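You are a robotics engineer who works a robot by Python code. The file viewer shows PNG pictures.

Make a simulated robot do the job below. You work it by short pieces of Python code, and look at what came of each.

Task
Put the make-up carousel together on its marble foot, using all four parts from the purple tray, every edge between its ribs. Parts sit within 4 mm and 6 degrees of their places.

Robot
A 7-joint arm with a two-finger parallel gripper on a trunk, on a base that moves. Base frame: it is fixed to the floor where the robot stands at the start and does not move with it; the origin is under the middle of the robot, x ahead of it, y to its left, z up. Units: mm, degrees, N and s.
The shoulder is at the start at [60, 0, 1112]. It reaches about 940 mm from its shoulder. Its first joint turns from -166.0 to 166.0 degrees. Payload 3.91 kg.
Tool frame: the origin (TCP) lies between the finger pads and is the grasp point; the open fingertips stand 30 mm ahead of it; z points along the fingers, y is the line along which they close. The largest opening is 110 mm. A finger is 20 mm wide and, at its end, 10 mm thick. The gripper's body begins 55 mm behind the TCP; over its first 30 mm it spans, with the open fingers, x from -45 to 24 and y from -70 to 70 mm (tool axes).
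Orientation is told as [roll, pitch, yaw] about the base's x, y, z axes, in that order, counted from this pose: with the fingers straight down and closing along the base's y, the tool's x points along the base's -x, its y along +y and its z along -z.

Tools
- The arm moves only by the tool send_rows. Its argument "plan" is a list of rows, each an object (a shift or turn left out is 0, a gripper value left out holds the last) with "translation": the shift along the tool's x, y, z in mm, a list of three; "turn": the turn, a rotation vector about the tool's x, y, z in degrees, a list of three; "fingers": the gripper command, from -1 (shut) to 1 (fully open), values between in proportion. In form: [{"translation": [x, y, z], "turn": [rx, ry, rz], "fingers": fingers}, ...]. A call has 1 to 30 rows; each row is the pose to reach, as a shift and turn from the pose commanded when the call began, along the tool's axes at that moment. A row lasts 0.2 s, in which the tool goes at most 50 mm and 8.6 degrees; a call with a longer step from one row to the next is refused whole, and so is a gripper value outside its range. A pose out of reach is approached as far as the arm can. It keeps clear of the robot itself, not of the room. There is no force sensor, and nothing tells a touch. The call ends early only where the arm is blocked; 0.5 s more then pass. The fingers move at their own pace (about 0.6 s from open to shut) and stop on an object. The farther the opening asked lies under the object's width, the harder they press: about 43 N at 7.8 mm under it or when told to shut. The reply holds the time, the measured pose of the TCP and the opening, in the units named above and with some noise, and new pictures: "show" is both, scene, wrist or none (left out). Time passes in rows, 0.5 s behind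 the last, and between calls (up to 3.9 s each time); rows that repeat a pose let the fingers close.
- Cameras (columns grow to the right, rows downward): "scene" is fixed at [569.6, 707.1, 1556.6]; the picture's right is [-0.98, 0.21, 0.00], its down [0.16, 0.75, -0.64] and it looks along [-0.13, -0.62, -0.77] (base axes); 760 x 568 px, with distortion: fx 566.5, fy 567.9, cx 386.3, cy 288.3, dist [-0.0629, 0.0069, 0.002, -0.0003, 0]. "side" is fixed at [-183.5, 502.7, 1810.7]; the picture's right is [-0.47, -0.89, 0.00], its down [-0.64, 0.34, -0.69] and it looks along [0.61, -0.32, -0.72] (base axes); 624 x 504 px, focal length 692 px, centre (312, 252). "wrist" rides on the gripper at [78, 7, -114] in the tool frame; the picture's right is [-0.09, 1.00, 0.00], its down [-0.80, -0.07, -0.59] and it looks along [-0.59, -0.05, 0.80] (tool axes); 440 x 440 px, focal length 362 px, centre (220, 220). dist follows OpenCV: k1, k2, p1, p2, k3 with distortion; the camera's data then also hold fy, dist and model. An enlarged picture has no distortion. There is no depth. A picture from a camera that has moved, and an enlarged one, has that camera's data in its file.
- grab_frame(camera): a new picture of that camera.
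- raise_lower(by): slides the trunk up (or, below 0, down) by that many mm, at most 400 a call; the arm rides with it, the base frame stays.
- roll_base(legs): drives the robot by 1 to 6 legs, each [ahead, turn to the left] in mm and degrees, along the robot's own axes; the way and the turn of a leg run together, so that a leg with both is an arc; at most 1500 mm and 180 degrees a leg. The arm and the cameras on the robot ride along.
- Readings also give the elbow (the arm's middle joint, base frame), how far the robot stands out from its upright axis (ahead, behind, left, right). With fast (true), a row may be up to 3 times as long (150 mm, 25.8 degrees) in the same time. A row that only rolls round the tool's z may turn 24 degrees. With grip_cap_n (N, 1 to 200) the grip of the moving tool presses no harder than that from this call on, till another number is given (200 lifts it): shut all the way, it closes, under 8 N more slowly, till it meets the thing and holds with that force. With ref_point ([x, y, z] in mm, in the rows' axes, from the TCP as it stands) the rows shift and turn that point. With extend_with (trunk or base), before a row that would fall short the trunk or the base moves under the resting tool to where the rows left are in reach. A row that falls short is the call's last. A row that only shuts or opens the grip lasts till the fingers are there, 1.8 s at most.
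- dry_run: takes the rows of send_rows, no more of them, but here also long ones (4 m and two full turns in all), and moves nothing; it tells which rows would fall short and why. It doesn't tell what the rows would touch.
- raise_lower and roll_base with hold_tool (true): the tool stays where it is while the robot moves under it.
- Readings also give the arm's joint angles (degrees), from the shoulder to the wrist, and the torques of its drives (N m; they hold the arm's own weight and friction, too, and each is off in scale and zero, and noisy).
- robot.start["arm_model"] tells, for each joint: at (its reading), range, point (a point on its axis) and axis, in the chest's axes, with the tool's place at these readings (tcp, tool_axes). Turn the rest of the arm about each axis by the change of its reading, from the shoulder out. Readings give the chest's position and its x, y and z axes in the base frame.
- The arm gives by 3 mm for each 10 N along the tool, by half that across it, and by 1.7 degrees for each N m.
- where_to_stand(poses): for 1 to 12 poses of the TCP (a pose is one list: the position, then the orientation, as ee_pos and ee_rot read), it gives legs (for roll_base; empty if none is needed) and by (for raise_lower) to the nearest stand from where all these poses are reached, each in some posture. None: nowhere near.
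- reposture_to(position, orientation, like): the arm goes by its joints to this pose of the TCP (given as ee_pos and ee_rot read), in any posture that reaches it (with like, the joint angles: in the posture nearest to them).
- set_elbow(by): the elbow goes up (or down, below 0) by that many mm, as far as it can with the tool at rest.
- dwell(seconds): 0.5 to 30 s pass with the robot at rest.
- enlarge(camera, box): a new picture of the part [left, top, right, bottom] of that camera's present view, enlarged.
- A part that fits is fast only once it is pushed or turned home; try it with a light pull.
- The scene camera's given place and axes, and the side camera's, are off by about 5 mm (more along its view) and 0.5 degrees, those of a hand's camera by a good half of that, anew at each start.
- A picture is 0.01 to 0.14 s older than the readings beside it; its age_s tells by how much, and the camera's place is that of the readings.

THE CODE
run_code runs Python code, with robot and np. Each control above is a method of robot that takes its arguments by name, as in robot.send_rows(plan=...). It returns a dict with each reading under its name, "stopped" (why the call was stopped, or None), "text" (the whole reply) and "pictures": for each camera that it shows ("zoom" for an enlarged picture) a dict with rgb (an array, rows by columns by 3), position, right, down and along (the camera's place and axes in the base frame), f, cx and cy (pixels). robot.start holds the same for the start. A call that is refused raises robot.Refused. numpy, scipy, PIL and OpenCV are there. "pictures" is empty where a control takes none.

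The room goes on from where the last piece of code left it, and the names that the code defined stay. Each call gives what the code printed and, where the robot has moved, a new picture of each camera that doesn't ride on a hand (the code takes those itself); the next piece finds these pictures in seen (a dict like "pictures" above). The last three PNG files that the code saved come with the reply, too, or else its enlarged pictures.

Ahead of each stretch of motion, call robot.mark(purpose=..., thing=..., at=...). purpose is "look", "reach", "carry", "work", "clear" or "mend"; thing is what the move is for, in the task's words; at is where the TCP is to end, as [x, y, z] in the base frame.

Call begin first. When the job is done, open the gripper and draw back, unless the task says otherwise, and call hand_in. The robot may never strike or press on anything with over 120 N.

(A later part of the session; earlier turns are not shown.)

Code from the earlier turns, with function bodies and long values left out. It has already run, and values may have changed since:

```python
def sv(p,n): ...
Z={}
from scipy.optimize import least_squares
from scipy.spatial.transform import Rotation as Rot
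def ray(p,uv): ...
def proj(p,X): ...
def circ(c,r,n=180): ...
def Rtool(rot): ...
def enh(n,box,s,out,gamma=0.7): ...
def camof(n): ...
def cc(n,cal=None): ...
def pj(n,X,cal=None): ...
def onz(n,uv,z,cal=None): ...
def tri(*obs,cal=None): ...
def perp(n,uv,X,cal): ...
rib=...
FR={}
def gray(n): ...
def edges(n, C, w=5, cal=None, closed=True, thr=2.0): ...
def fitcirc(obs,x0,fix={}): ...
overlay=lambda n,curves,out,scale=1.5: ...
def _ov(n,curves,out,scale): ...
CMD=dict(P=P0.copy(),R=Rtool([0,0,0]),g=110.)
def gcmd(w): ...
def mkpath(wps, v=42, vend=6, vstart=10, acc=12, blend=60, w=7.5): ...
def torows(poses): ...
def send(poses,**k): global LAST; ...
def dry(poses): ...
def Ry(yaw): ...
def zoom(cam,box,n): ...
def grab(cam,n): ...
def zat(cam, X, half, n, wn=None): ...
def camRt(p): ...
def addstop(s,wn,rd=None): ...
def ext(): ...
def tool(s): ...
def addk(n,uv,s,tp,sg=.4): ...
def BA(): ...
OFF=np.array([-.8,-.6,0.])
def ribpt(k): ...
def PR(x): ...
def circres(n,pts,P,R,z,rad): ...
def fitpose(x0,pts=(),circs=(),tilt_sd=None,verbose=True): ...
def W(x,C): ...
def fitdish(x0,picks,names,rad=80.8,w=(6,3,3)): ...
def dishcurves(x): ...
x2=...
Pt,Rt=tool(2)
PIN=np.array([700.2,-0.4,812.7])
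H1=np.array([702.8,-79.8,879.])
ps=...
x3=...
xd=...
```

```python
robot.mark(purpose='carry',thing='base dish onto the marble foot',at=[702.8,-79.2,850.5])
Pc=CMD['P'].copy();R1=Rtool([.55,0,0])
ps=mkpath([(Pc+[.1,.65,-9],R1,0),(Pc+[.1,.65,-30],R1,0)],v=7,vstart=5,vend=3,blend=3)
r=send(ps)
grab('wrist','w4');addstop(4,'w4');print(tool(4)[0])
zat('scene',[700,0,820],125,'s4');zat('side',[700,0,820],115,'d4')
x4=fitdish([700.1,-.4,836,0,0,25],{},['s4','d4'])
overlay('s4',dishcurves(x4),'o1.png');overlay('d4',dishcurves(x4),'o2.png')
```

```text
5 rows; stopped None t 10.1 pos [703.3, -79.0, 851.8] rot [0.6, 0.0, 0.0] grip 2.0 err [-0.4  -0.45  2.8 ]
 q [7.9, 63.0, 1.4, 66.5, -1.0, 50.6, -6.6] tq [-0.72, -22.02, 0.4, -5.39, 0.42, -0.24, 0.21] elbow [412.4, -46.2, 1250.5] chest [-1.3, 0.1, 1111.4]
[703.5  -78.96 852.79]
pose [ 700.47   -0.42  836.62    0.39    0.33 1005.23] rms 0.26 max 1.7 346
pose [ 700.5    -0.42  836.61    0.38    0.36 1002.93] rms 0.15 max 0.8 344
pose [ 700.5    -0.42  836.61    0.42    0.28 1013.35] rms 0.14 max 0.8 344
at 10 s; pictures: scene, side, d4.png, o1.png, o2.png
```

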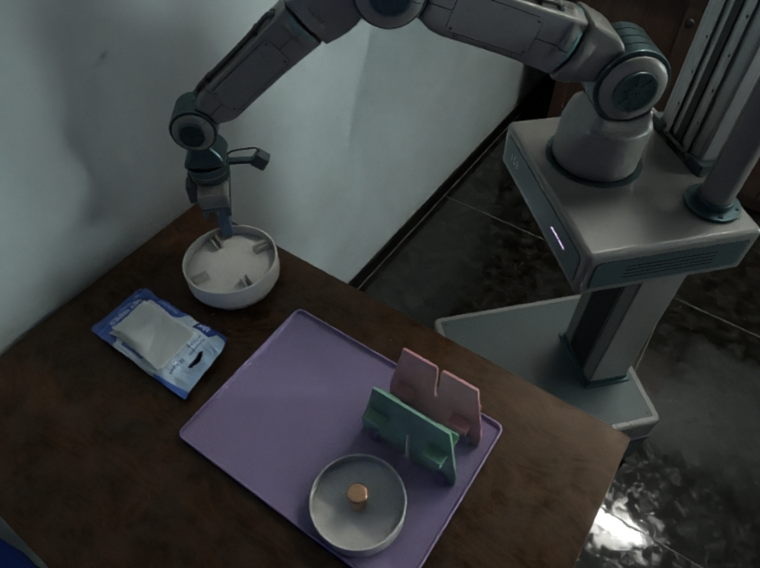

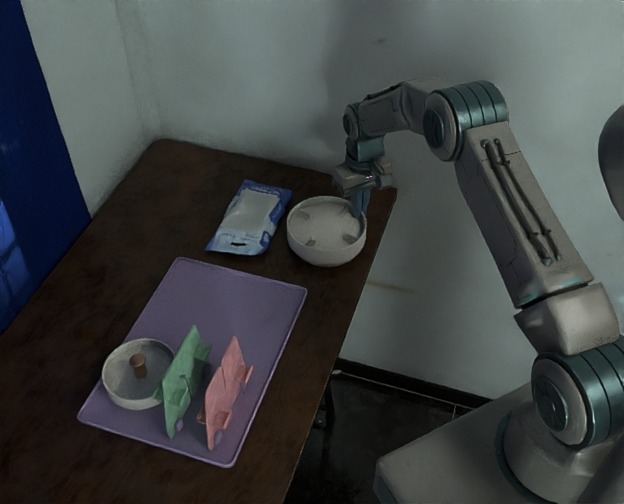

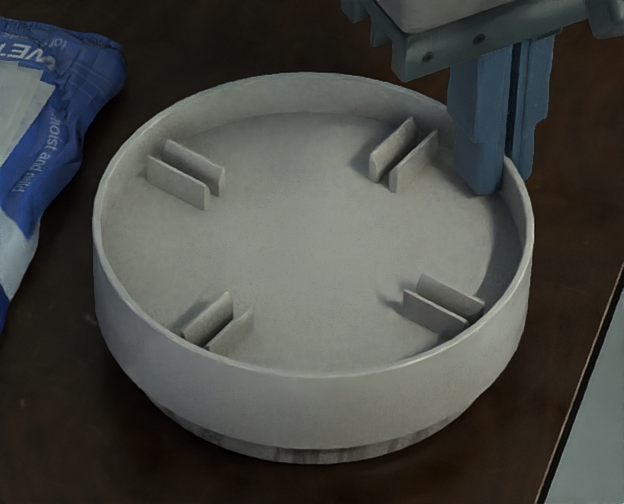

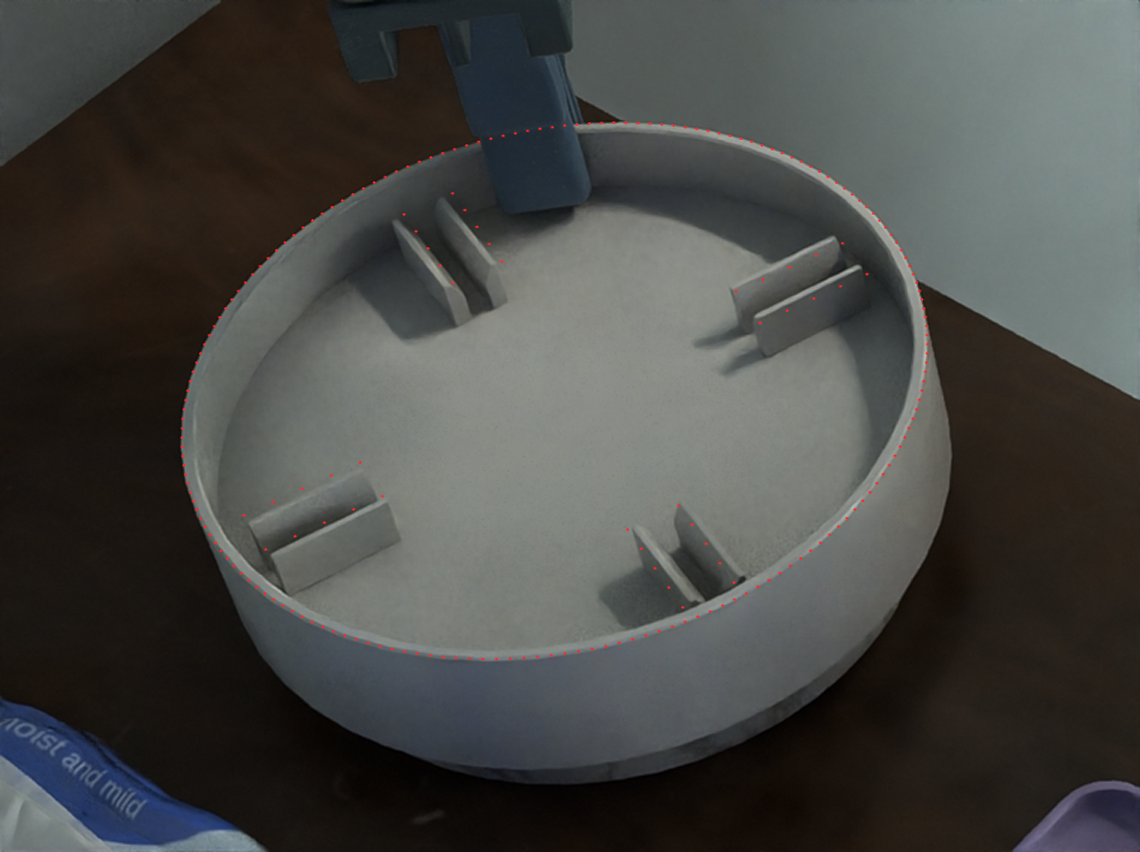

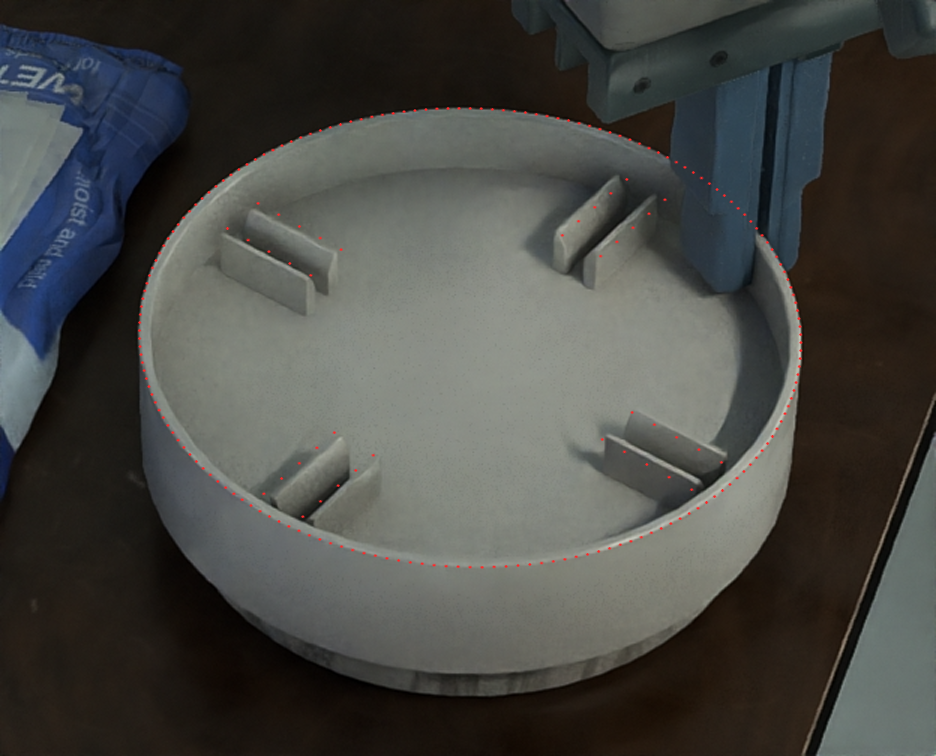

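```python
zat('scene',[423,338,855],125,'pk1');zat('side',[423,338,855],125,'pk2');zat('scene',[474,387,855],125,'gr1')
```

```text
at 10 s; pictures: pk1.png, pk2.png, gr1.png
```

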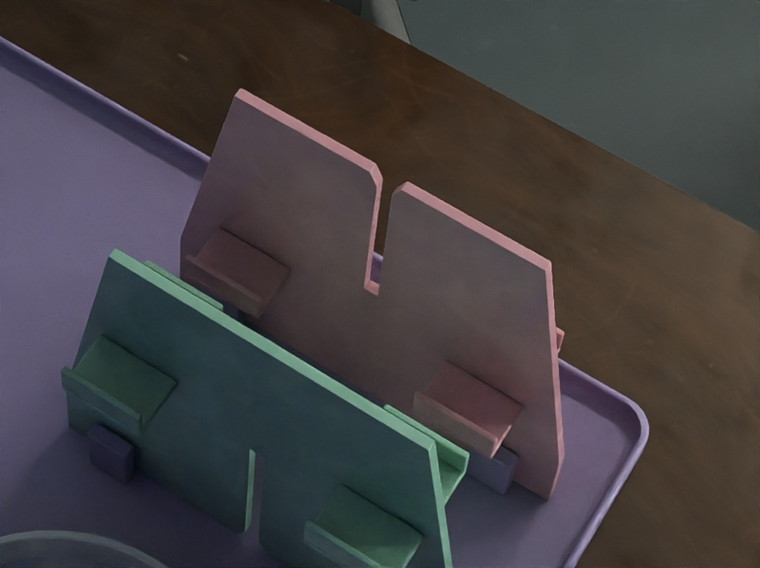

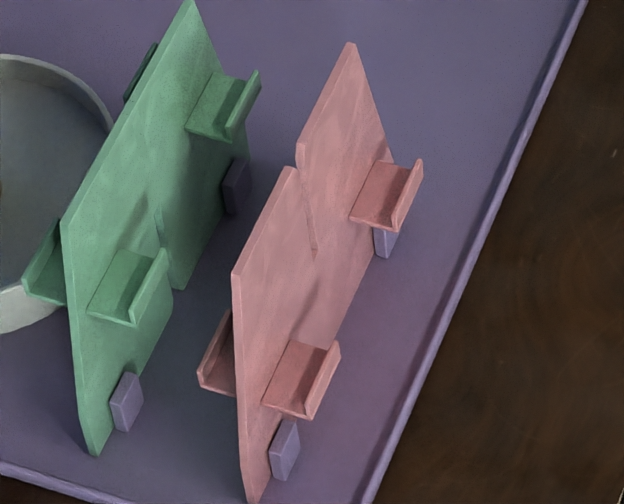

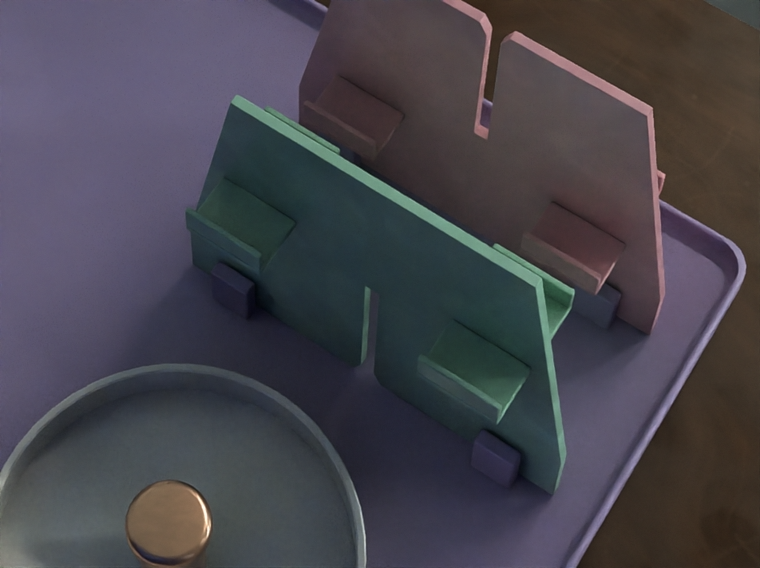

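```python
def dpt(k,sh=None):
    a,b,H,kn,t=SH if sh is None else sh
    sx={'A':-1,'B':1}[k[1]];sy={'+':1,'-':-1,'0':0}[k[2]]
    return np.array({'t':[sx*a,sy*t/2,0],'b':[sx*b,sy*t/2,-H],'k':[sx*b,sy*t/2,-H+kn]}[k[0]])
pkp={'pk1':{'tA+':(241,88),'tA-':(236,95),'tB+':(551,261),'tB-':(546,269),'bB-':(548,501),'bB+':(553,492),'kB-':(558,462),'kB+':(564,453),'kA-':(181,240)},
 'pk2':{'tA+':(356,44),'tA-':(348,42),'tB-':(231,273),'tB+':(241,276)},'div2':{'bB-':(308,473),'bB+':(317,475)}}
grp={'gr1':{'tA+':(237,95),'tA-':(231,103),'tB+':(542,279),'tB-':(536,288),'bB-':(553,494),'bB+':(558,485),'bA-':(193,264),'kB-':(560,463),'kB+':(566,454)},
 'pk2':{'tB-':(60,220),'tB+':(69,222),'bB-':(89,454),'bB+':(98,456)},'div2':{'tA-':(255,49),'tA+':(263,51)}}
def res(x):
    o=[]
    for pp,xx in((pkp,x[5:11]),(grp,x[11:17])):
        for n,d in pp.items():
            for k,uv in d.items():o+=list(perp(n,uv,W(xx,dpt(k,x[:5])),None))
    return o
s=least_squares(res,[55,75,140,25,4.5,423,338,922,0,0,134,474,387,922,0,0,134]);SH=s.x[:5];xp=s.x[5:11];xg=s.x[11:];print(SH,xp,xg,np.std(s.fun),abs(s.fun).max())
def onplane(n,uv,x,y):
    P,R=PR(x);o,d=ray(cc(n),uv);o=R.T@(o-P);d=R.T@d;return o+d*(y-o[1])/d[1]
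t=SH[4]/2
print('pink slot',[onplane('pk1',q,xp,-t) for q in[(369,171),(376,185),(364,288),(378,296),(392,194),(402,188)]])
print('pink shelves',[onplane('pk1',q,xp,-t) for q in[(221,227),(291,268),(448,362),(523,406)]])
print('green slot',[onplane('gr1',q,xg,-t) for q in[(365,286),(380,294),(360,352),(352,366),(374,371),(380,383)]])
print('green shelves',[onplane('gr1',q,xg,-t) for q in[(225,177),(294,220),(454,320),(530,369)]])
print('shelf lip',tri(('pk1',(563,331)),('pk2',(338,341))),W(xp,[0,0,0]))
print('holders',[onplane('gr1',q,xg,-t-.5) for q in[(220,261),(255,283),(481,430),(521,455)]])
def divcurves(x,slot=None):
    out=[]
    for s_ in'+-':
        ks=['tA','tB','kB','bB','bA','kA','tA']
        for i in range(6):out.append(W(x,np.linspace(dpt(ks[i]+s_),dpt(ks[i+1]+s_),14)))
    return out
overlay('gr1',divcurves(xp)+divcurves(xg),'o1.png');overlay('pk2',divcurves(xp)+divcurves(xg),'o2.png')
```

```text
[ 55.77  76.17 139.3   29.33   3.77] [423.79 337.17 921.81  -0.1    0.02 134.18] [474.59 386.27 921.97   0.11  -0.06 134.08] 0.27149837731160764 0.8861001774838578
pink slot [array([-6.14, -1.89, -0.35]), array([-3.17, -1.89, -5.91]), array([ -2.67,  -1.89, -70.87]), array([  2.76,  -1.89, -70.79]), array([ 2.64, -1.89, -5.92]), array([ 5.68, -1.89,  0.45])]
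pink shelves [array([-59.48,  -1.89, -85.37]), array([-30.77,  -1.89, -85.4 ]), array([ 31.22,  -1.89, -86.76]), array([ 59.63,  -1.89, -86.81])]
green slot [array([ -2.81,  -1.89, -69.61]), array([  3.09,  -1.89, -68.61]), array([  -3.39,   -1.89, -123.42]), array([  -6.39,   -1.89, -139.36]), array([   2.73,   -1.89, -131.74]), array([   5.48,   -1.89, -138.57])]
green shelves [array([-59.43,  -1.89, -53.47]), array([-31.37,  -1.89, -53.65]), array([ 30.95,  -1.89, -54.25]), array([ 59.38,  -1.89, -55.56])]
shelf lip (array([372.08, 356.35, 859.16]), [12.5, 12.5]) [423.79 337.17 921.81]
holders [array([ -63.3 ,   -2.39, -120.57]), array([ -47.95,   -2.39, -120.33]), array([  46.48,   -2.39, -122.82]), array([  62.33,   -2.39, -122.43])]
at 10 s; pictures: o1.png, o2.png
```

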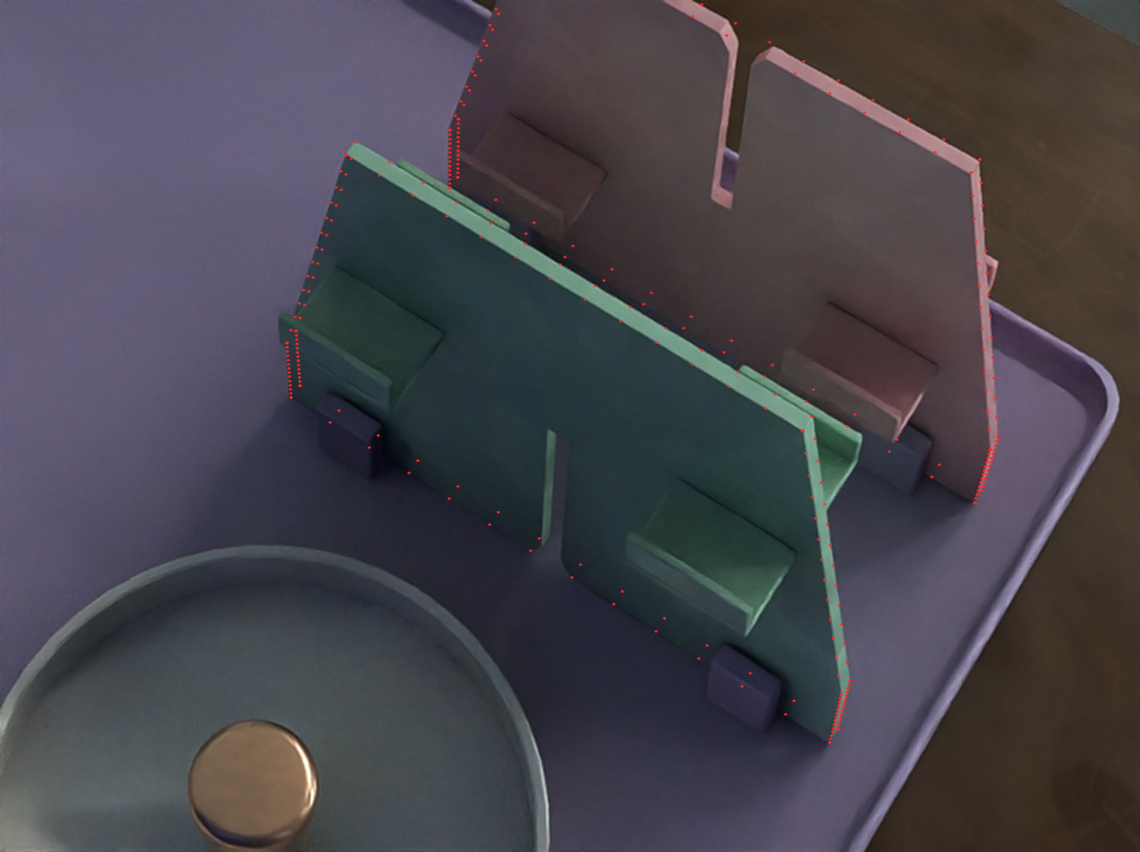

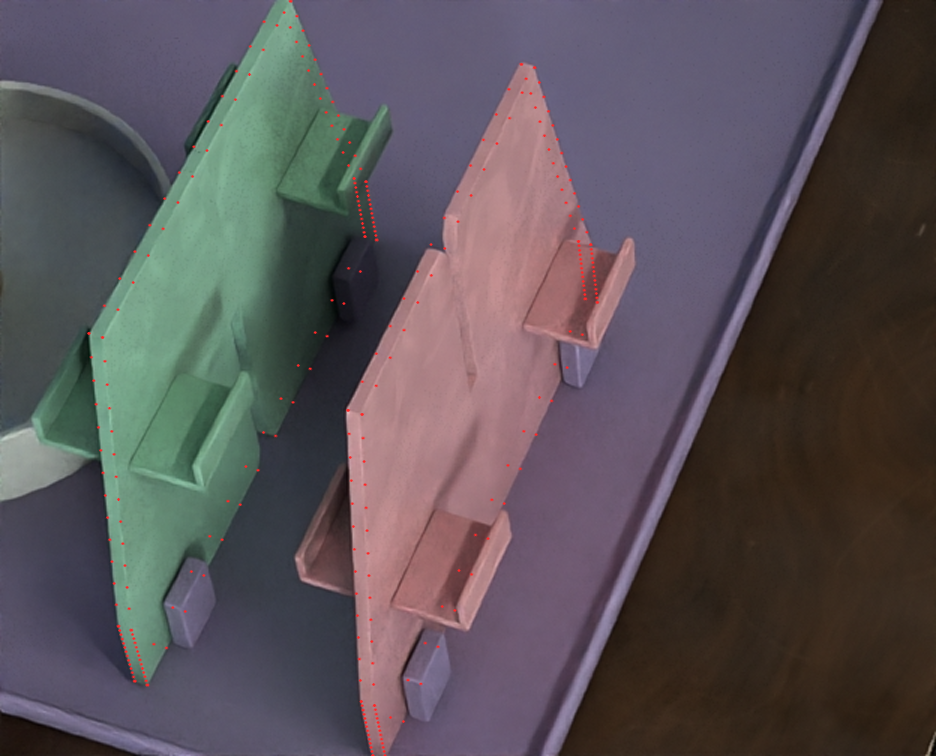

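```python
robot.mark(purpose='clear',thing='base dish',at=[703,-79,900])
Pc=CMD['P'].copy()
r=send([(Pc+[0,0,1.2],CMD['R'],24.)])
G2=W(xp,[20,0,-5]);Y2=-45.85;print(G2)
OFF=np.array([-.8,-.6,.6])
robot.mark(purpose='reach',thing='pink divider',at=G2.round(1).tolist())
ps=mkpath([(Pc+[0,0,90],Ry(0),26),(G2+[10,-12,100],Ry(Y2),34),(G2-OFF+[0,0,55],Ry(Y2),34)],v=44,vstart=8,blend=[55,45])
r=send(ps)
grab('wrist','w5');addstop(5,'w5');print(tool(5)[0])
zat('scene',[700,0,820],115,'s5');zat('side',[700,0,820],105,'d5')
```

```text
1 rows; stopped None t 10.8 pos [704.5, -78.2, 851.4] rot [0.6, 0.0, 0.0] grip 23.9 err [0.8  0.35 1.2 ]
 q [8.0, 63.1, 1.5, 66.6, -1.0, 50.4, -6.6] tq [0.08, -24.94, -1.07, -5.99, -0.11, -0.19, 0.21] elbow [413.1, -49.3, 1252.1] chest [-0.9, -1.1, 1111.4]
[409.86 351.52 916.8 ]
18 rows; stopped None t 14.9 pos [409.5, 350.1, 971.7] rot [0.0, -0.1, -45.9] grip 33.9 err [-1.16 -2.02  0.5 ]
 q [-50.9, 32.3, -7.5, 106.3, 5.8, 41.7, 86.2] tq [0.82, -17.34, -1.79, -5.22, -0.03, -0.26, 0.1] elbow [214.5, 179.3, 1410.5] chest [-1.2, -1.1, 1111.5]
[409.91 350.08 971.04]
at 15 s; pictures: scene, side, w5.png, s5.png, d5.png
```

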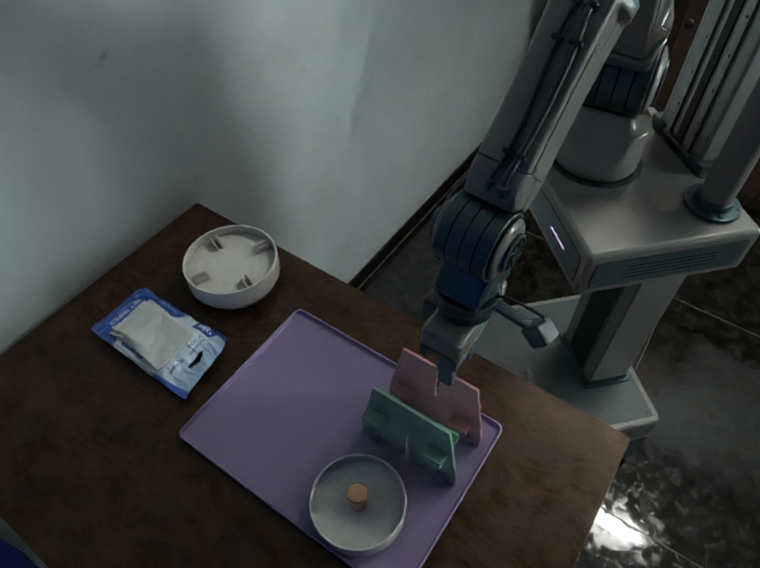

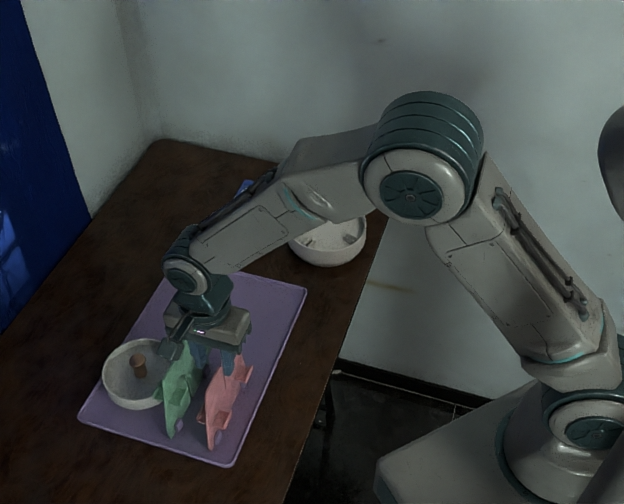

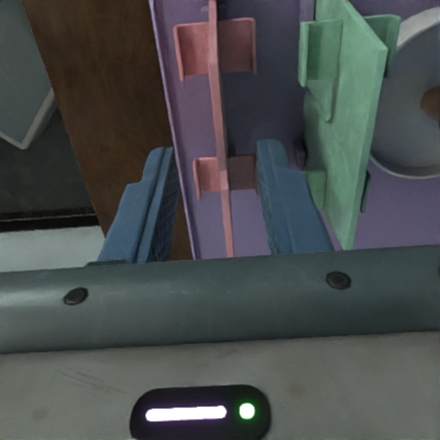

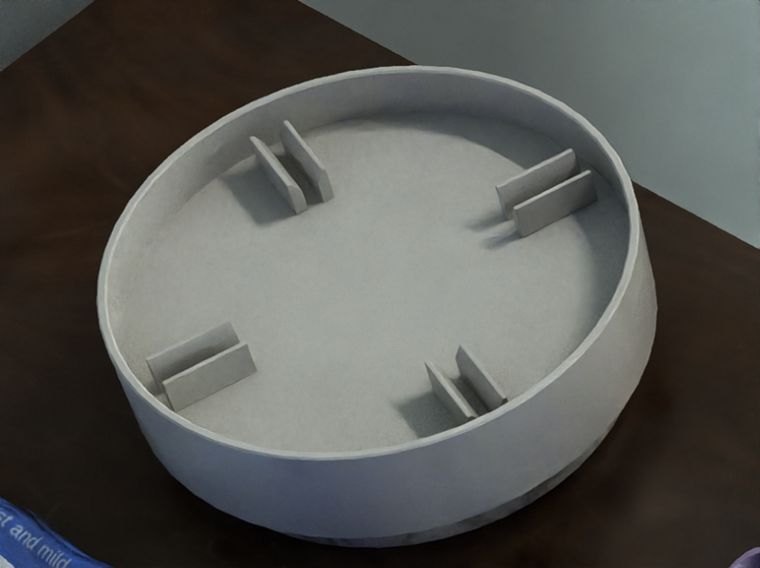

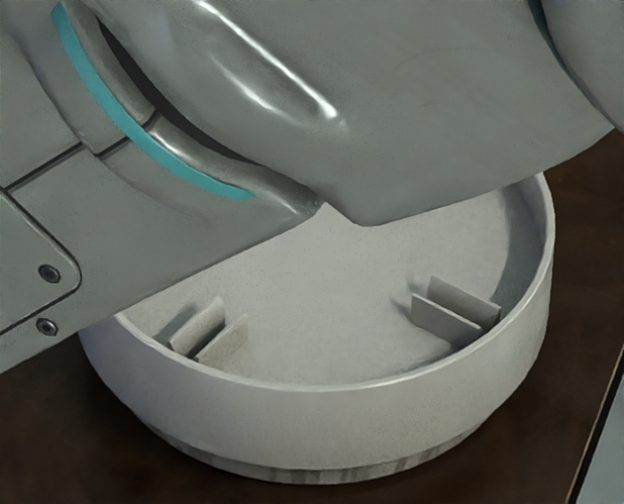

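```python
x5=fitdish([700,0,836,0,0,25],{'s5':dict(a1o=(285,120),a2o=(252,136),b1o=(572,149),b1i=(497,187),b2o=(590,170),b2i=(514,208),c1i=(461,345),c2i=(427,362),d1i=(229,321),d2i=(246,341),d1o=(146,359),d2o=(163,380)),
 'd5':dict(b1i=(431,276),b2i=(412,293),c2i=(219,296),c1i=(246,314),b1o=(501,307),b2o=(481,327))},['s5','d5'])
zoom('wrist',[150,0,290,140],'w5a');zoom('wrist',[145,125,285,265],'w5b');zat('side',[410,350,955],60,'d5b')
print(pj('w5a',W(xp,[dpt('tB+'),dpt('tB-')])),pj('w5b',W(xp,[[6,2,0],[6,-2,0],[-6,2,0],[-6,-2,0],dpt('tA+'),dpt('tA-')])))
```

```text
pose [700.71  -0.46 835.91  -0.25   0.19  25.37] rms 0.88 max 2.7 38
pose [700.61  -0.45 835.93  -0.24  -0.04  25.47] rms 0.53 max 3.4 296
pose [700.58  -0.33 836.12  -0.24  -0.15  25.54] rms 0.36 max 2.3 305
pose [700.57  -0.31 836.14  -0.24  -0.16  25.55] rms 0.36 max 2.3 304
[[179.05 205.93]
 [207.09 203.42]] [[226.69 140.8 ]
 [251.63 138.91]
 [233.06 204.44]
 [257.06 202.69]
 [255.64 424.05]
 [275.22 422.8 ]]
at 15 s; pictures: w5a.png, w5b.png, d5b.png
```

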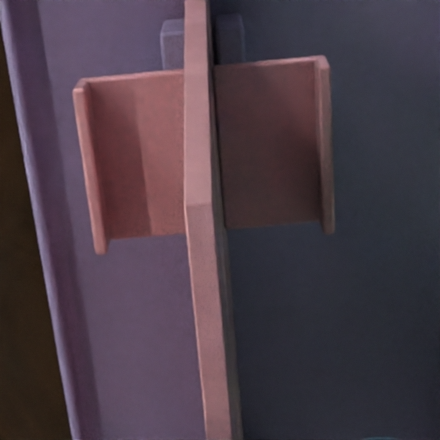

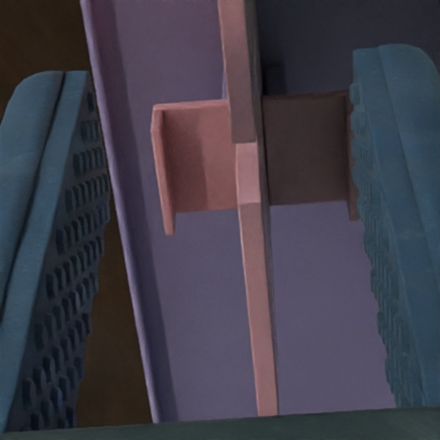

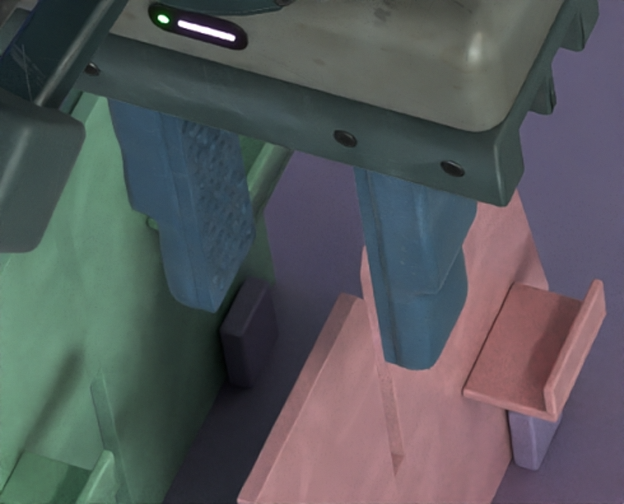

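```python
robot.mark(purpose='reach',thing='pink divider',at=G2.round(1).tolist())
Pg=CMD['P']+CMD['R']@[.7,1.7,54.5]
ps=mkpath([(Pg+[0,0,25],Ry(Y2),24),(Pg,Ry(Y2),16)],v=20,vend=4,blend=15)
ps+=[(Pg,Ry(Y2),0.)]
r=send(ps)
grab('wrist','w6');addstop(6,'w6');print(tool(6)[0])
zat('scene',[423,338,855],125,'s6');zat('side',[423,338,850],130,'d6')
overlay('s6',divcurves(xp),'o1.png');overlay('d6',divcurves(xp),'o2.png');sv(Z['w6'],'w6.png')
```

```text
5 rows; stopped None t 16.6 pos [410.8, 353.0, 920.1] rot [-0.2, -0.3, -45.9] grip 3.5 err [-0.59 -0.8   3.4 ]
 q [-50.4, 38.4, -6.7, 106.2, 6.8, 35.9, 85.6] tq [0.12, -18.15, -2.11, -6.07, -0.08, -0.53, 0.13] elbow [234.0, 200.1, 1387.6] chest [-1.1, -1.0, 1111.4]
[410.6  353.78 917.98]
at 17 s; pictures: scene, side, o1.png, o2.png, w6.png
```

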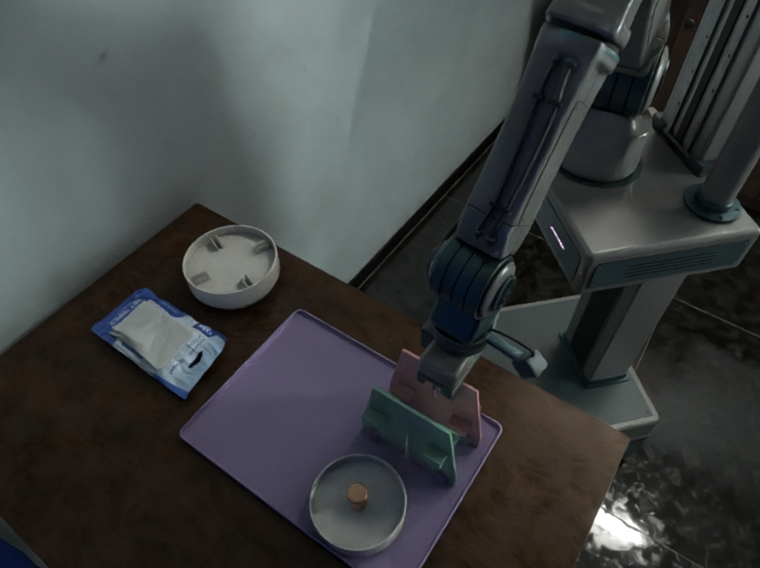

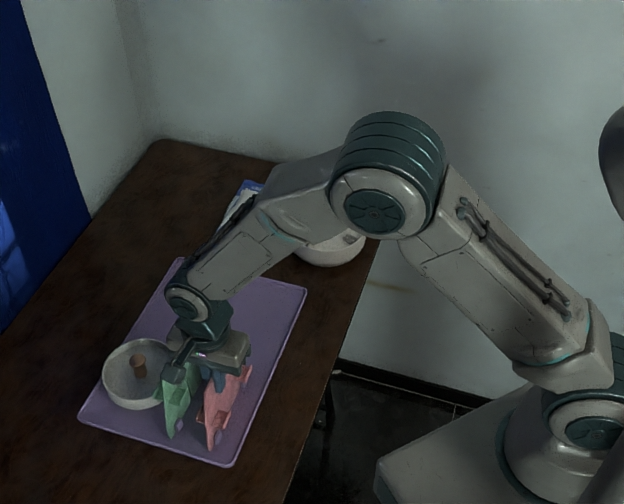

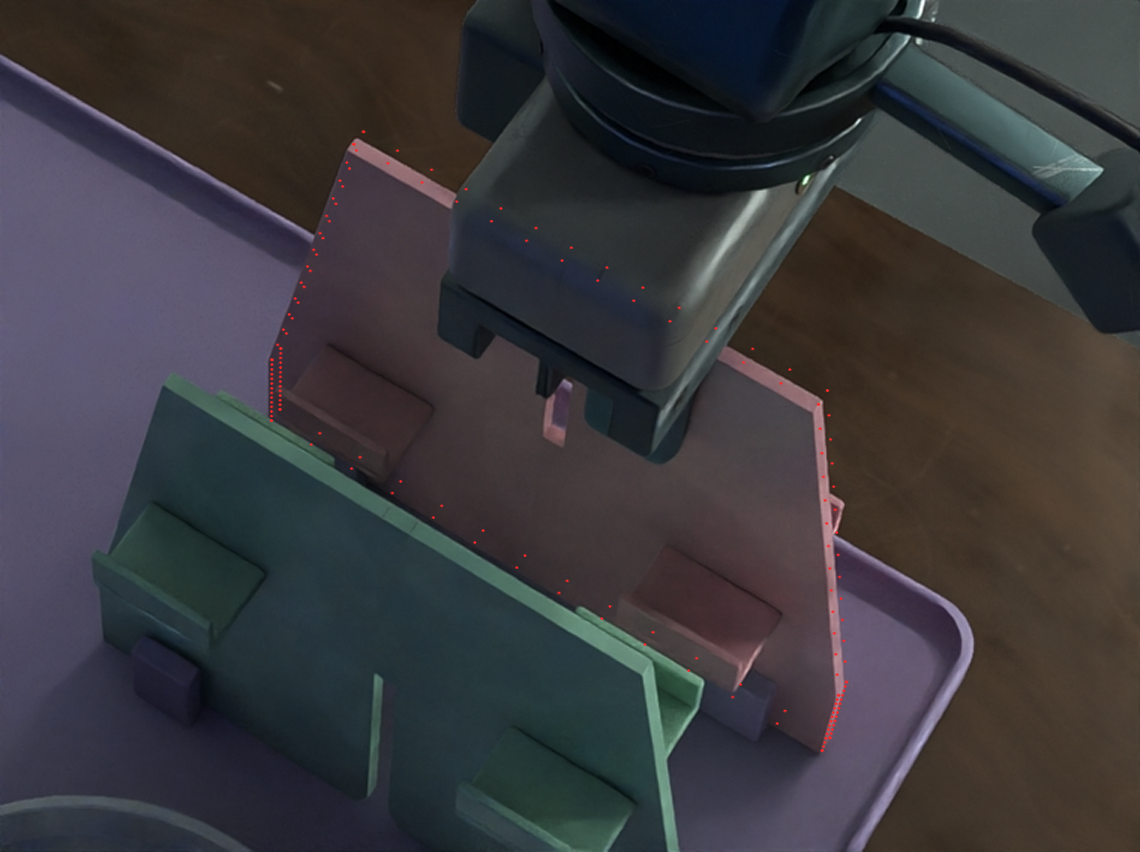

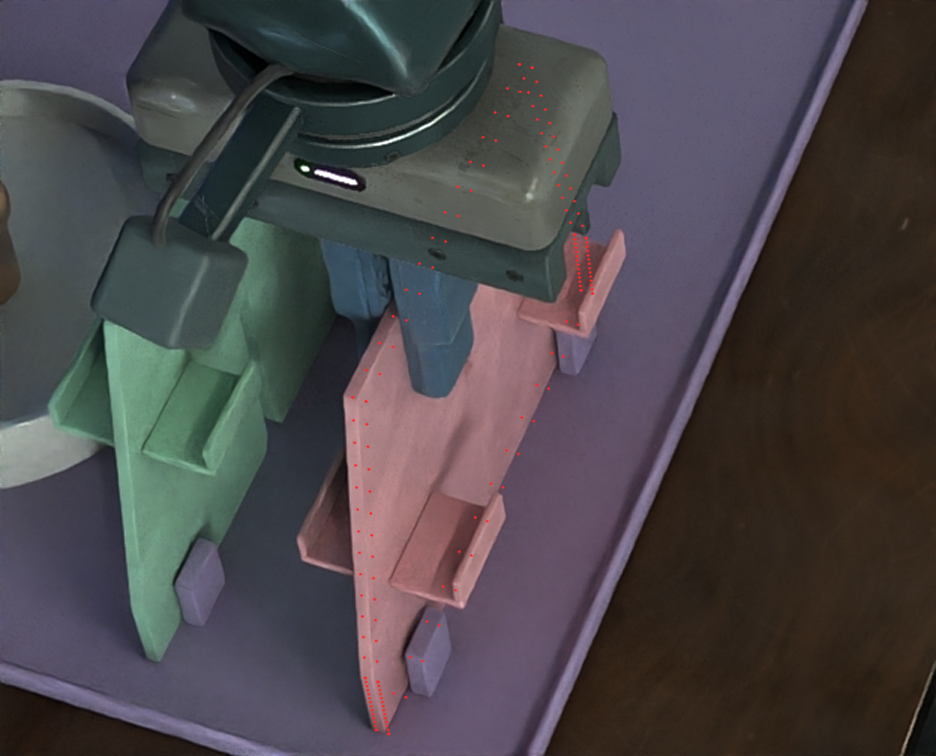

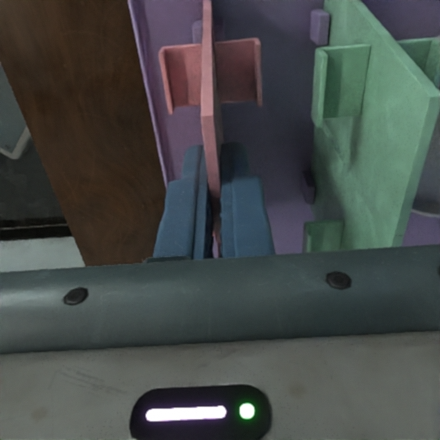

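```python
DC=np.array([700.5,-.35]);A1=115.5
u=np.array([np.cos(np.radians(A1)),np.sin(np.radians(A1))])
OFF=np.array([-.7,-.7,.8])
H2=np.r_[DC+21*u,980.]
robot.mark(purpose='carry',thing='pink divider into the base dish ribs',at=[691.5,18.6,954.5])
Pc=CMD['P'].copy()
ps=mkpath([(Pc+[-.7,-.7,80],Ry(Y2),0),(H2-OFF+[0,0,22],Ry(A1-180),0),(H2-OFF,Ry(A1-180),0)],v=38,vstart=6,acc=9,blend=[40,40],vend=3)
r=send(ps)
grab('wrist','w7');addstop(7,'w7');print(tool(7)[0])
zat('scene',[700,0,890],150,'s7');zat('side',[700,0,890],130,'d7')
```

```text
19 rows; stopped None t 20.8 pos [691.9, 18.7, 980.8] rot [0.2, -0.1, -64.2] grip 3.5 err [-0.26 -0.6   1.6 ]
 q [-9.4, 49.7, -13.7, 72.0, 12.1, 59.5, 58.6] tq [0.39, -22.75, -3.09, -7.44, -0.09, -0.14, 0.19] elbow [371.9, 42.8, 1331.0] chest [-1.0, -1.0, 1111.4]
[690.75  19.21 979.91]
at 21 s; pictures: scene, side, w7.png, s7.png, d7.png
```

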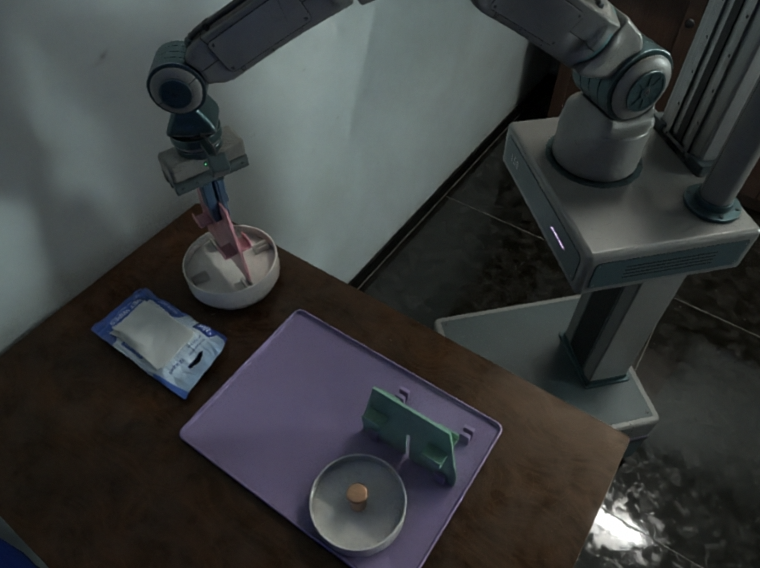

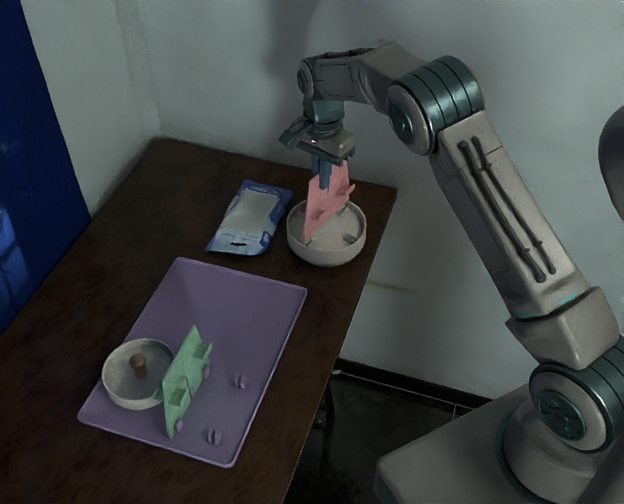

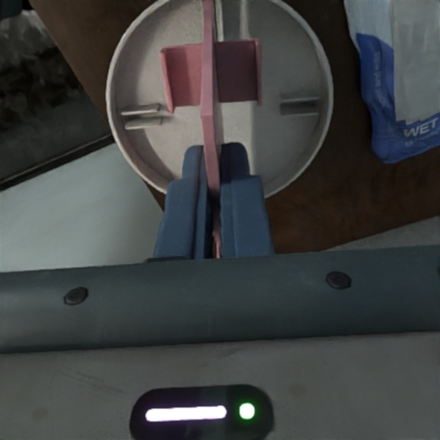

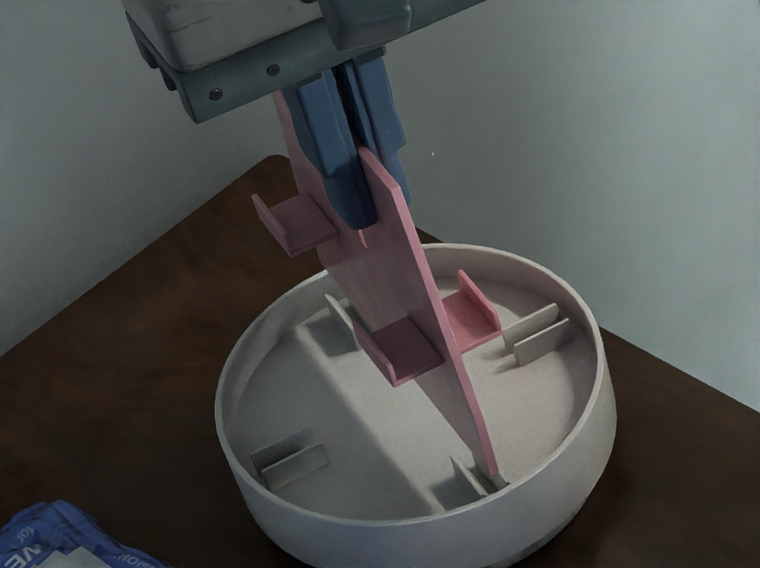

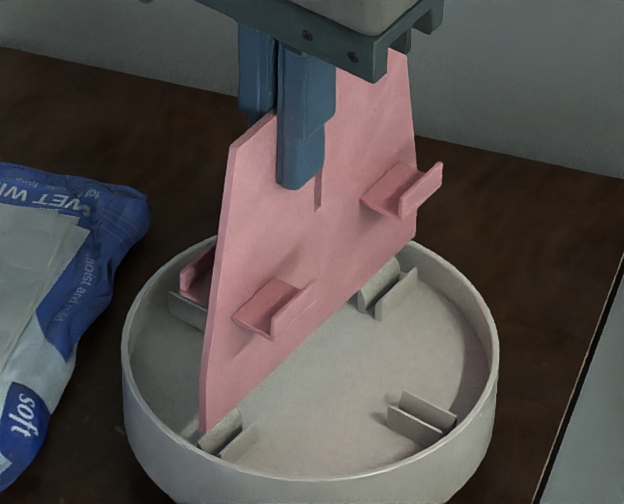

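```python
zat('scene',[690,20,850],105,'s7b');zat('side',[700,0,850],100,'d7b');zoom('wrist',[165,0,275,110],'w7a')
```

```text
at 21 s; pictures: s7b.png, d7b.png, w7a.png
```

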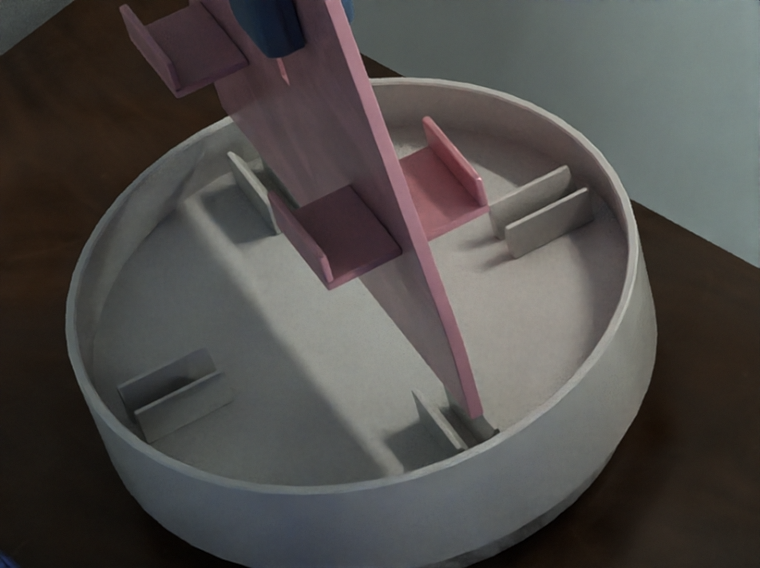

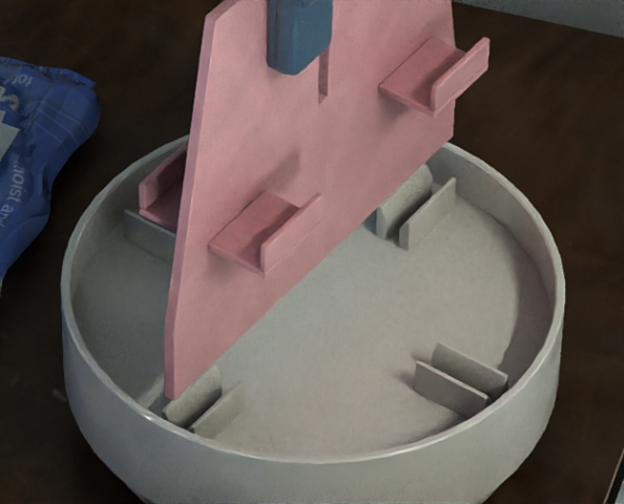

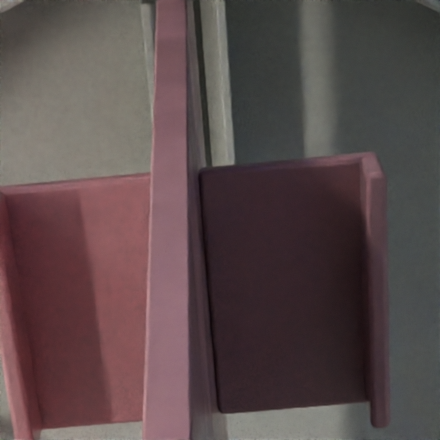

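```python
SH[4]=4.0
def lineres(n,e,A,B):
    c=cc(n);a,b=proj(c,A)[0],proj(c,B)[0];d=(b-a)/np.linalg.norm(b-a);z=((A+B)/2-c['position'])@c['along']
    return ((e-a)@np.array([d[1],-d[0]]))*z/c['f']
def fitdiv(x0,picks,lines=(),w=(4,3)):
    pts=[(n,uv,dpt(k) if isinstance(k,str) else np.array(k)) for n,d in picks.items() for k,uv in d.items()]
    x=fitpose(x0,pts)
    for ww in (w if lines else ()):
        E=[]
        for n,a,b,t0,t1 in lines:
            A,B=dpt(a),dpt(b);e=edges(n,W(x,np.linspace(A+(B-A)*t0,A+(B-A)*t1,25)),ww,thr=1.5)
            if len(e)>4:E.append((n,e,A,B))
        def res(x):
            o=[]
            for n,uv,m in pts:o+=list(perp(n,uv,W(x,m),None)/.5)
            for n,e,A,B in E:o+=list(lineres(n,e,W(x,A),W(x,B))/(.25*np.sqrt(len(e)/3)))
            return o
        s=least_squares(res,x,loss='soft_l1');x=s.x;print('pose',x,[round(float(np.median(lineres(n,e,W(x,A),W(x,B)))),2) for n,e,A,B in E])
    return x
xp7=fitdiv([700,0,984,0,0,115.5],{'s7':{'tB-':(391,191),'tB+':(400,188),'bB-':(490,475),'bB+':(498,472)},'s7b':{'bB-':(471,417),'bB+':(482,414)},
 'd7':{'tB-':(230,146),'tB+':(238,149),'bA+':(416,235),'tA+':(406,54)},'d7b':{'bB-':(165,395),'bB+':(173,399),'bA+':(453,136),'tB-':(206,15),'tB+':(215,19)}},
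 [('d7b','bB+','bA+',.1,.95),('d7b','tB-','kB-',.05,.95),('d7','tA+','kA+',.1,.7),('s7b','tB+','kB+',.2,.95),('s7b','bB-','bA-',.05,.35)])
x7=fitdish(x5,{'s7b':dict(a2o=(229,152),b1o=(566,166),b2o=(586,188),b2i=(506,227),c2i=(414,390),d1i=(205,348),d2i=(222,370),d1o=(117,387),d2o=(135,411)),
 'd7b':dict(b1i=(437,343),b2i=(416,360),c2i=(215,364),c1i=(243,381),b1o=(507,375),b2o=(488,395),a1o=(454,177),d2o=(124,210))},['s7b','d7b'],w=(3,3))
def inframe(x,X): P,R=PR(x);return (np.array(X)-P)@R
fr=x7+[0,0,0,0,0,90]
print(inframe(fr,W(xp7,[dpt('bA0'),dpt('bB0'),[0,0,0]])))
overlay('s7b',divcurves(xp7)+dishcurves(x7),'o1.png');overlay('d7b',divcurves(xp7)+dishcurves(x7),'o2.png');overlay('w7',divcurves(xp7)+dishcurves(x7),'o3.png',2.4)
```

```text
pose [700.02  -0.75 984.09  -0.3   -0.08 115.38] rms 6.99 max 38.0 30
pose [700.31  -0.55 984.13  -0.22  -0.04 115.58] [0.06, 0.02, -0.11, -0.05, -0.13]
pose [700.3   -0.57 984.17  -0.21  -0.06 115.57] [0.08, -0.01, -0.13, -0.08, -0.09]
pose [700.69  -0.2  836.27  -0.22   0.04  25.57] rms 0.81 max 2.0 36
pose [700.68  -0.2  836.12  -0.3   -0.08  25.62] rms 0.31 max 1.8 348
pose [700.69  -0.19 836.12  -0.31  -0.07  25.62] rms 0.31 max 1.8 347
[[-76.2    0.01   8.78]
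 [ 76.14  -0.12   8.73]
 [  0.01  -0.29 148.05]]
at 21 s; pictures: o1.png, o2.png, o3.png
```

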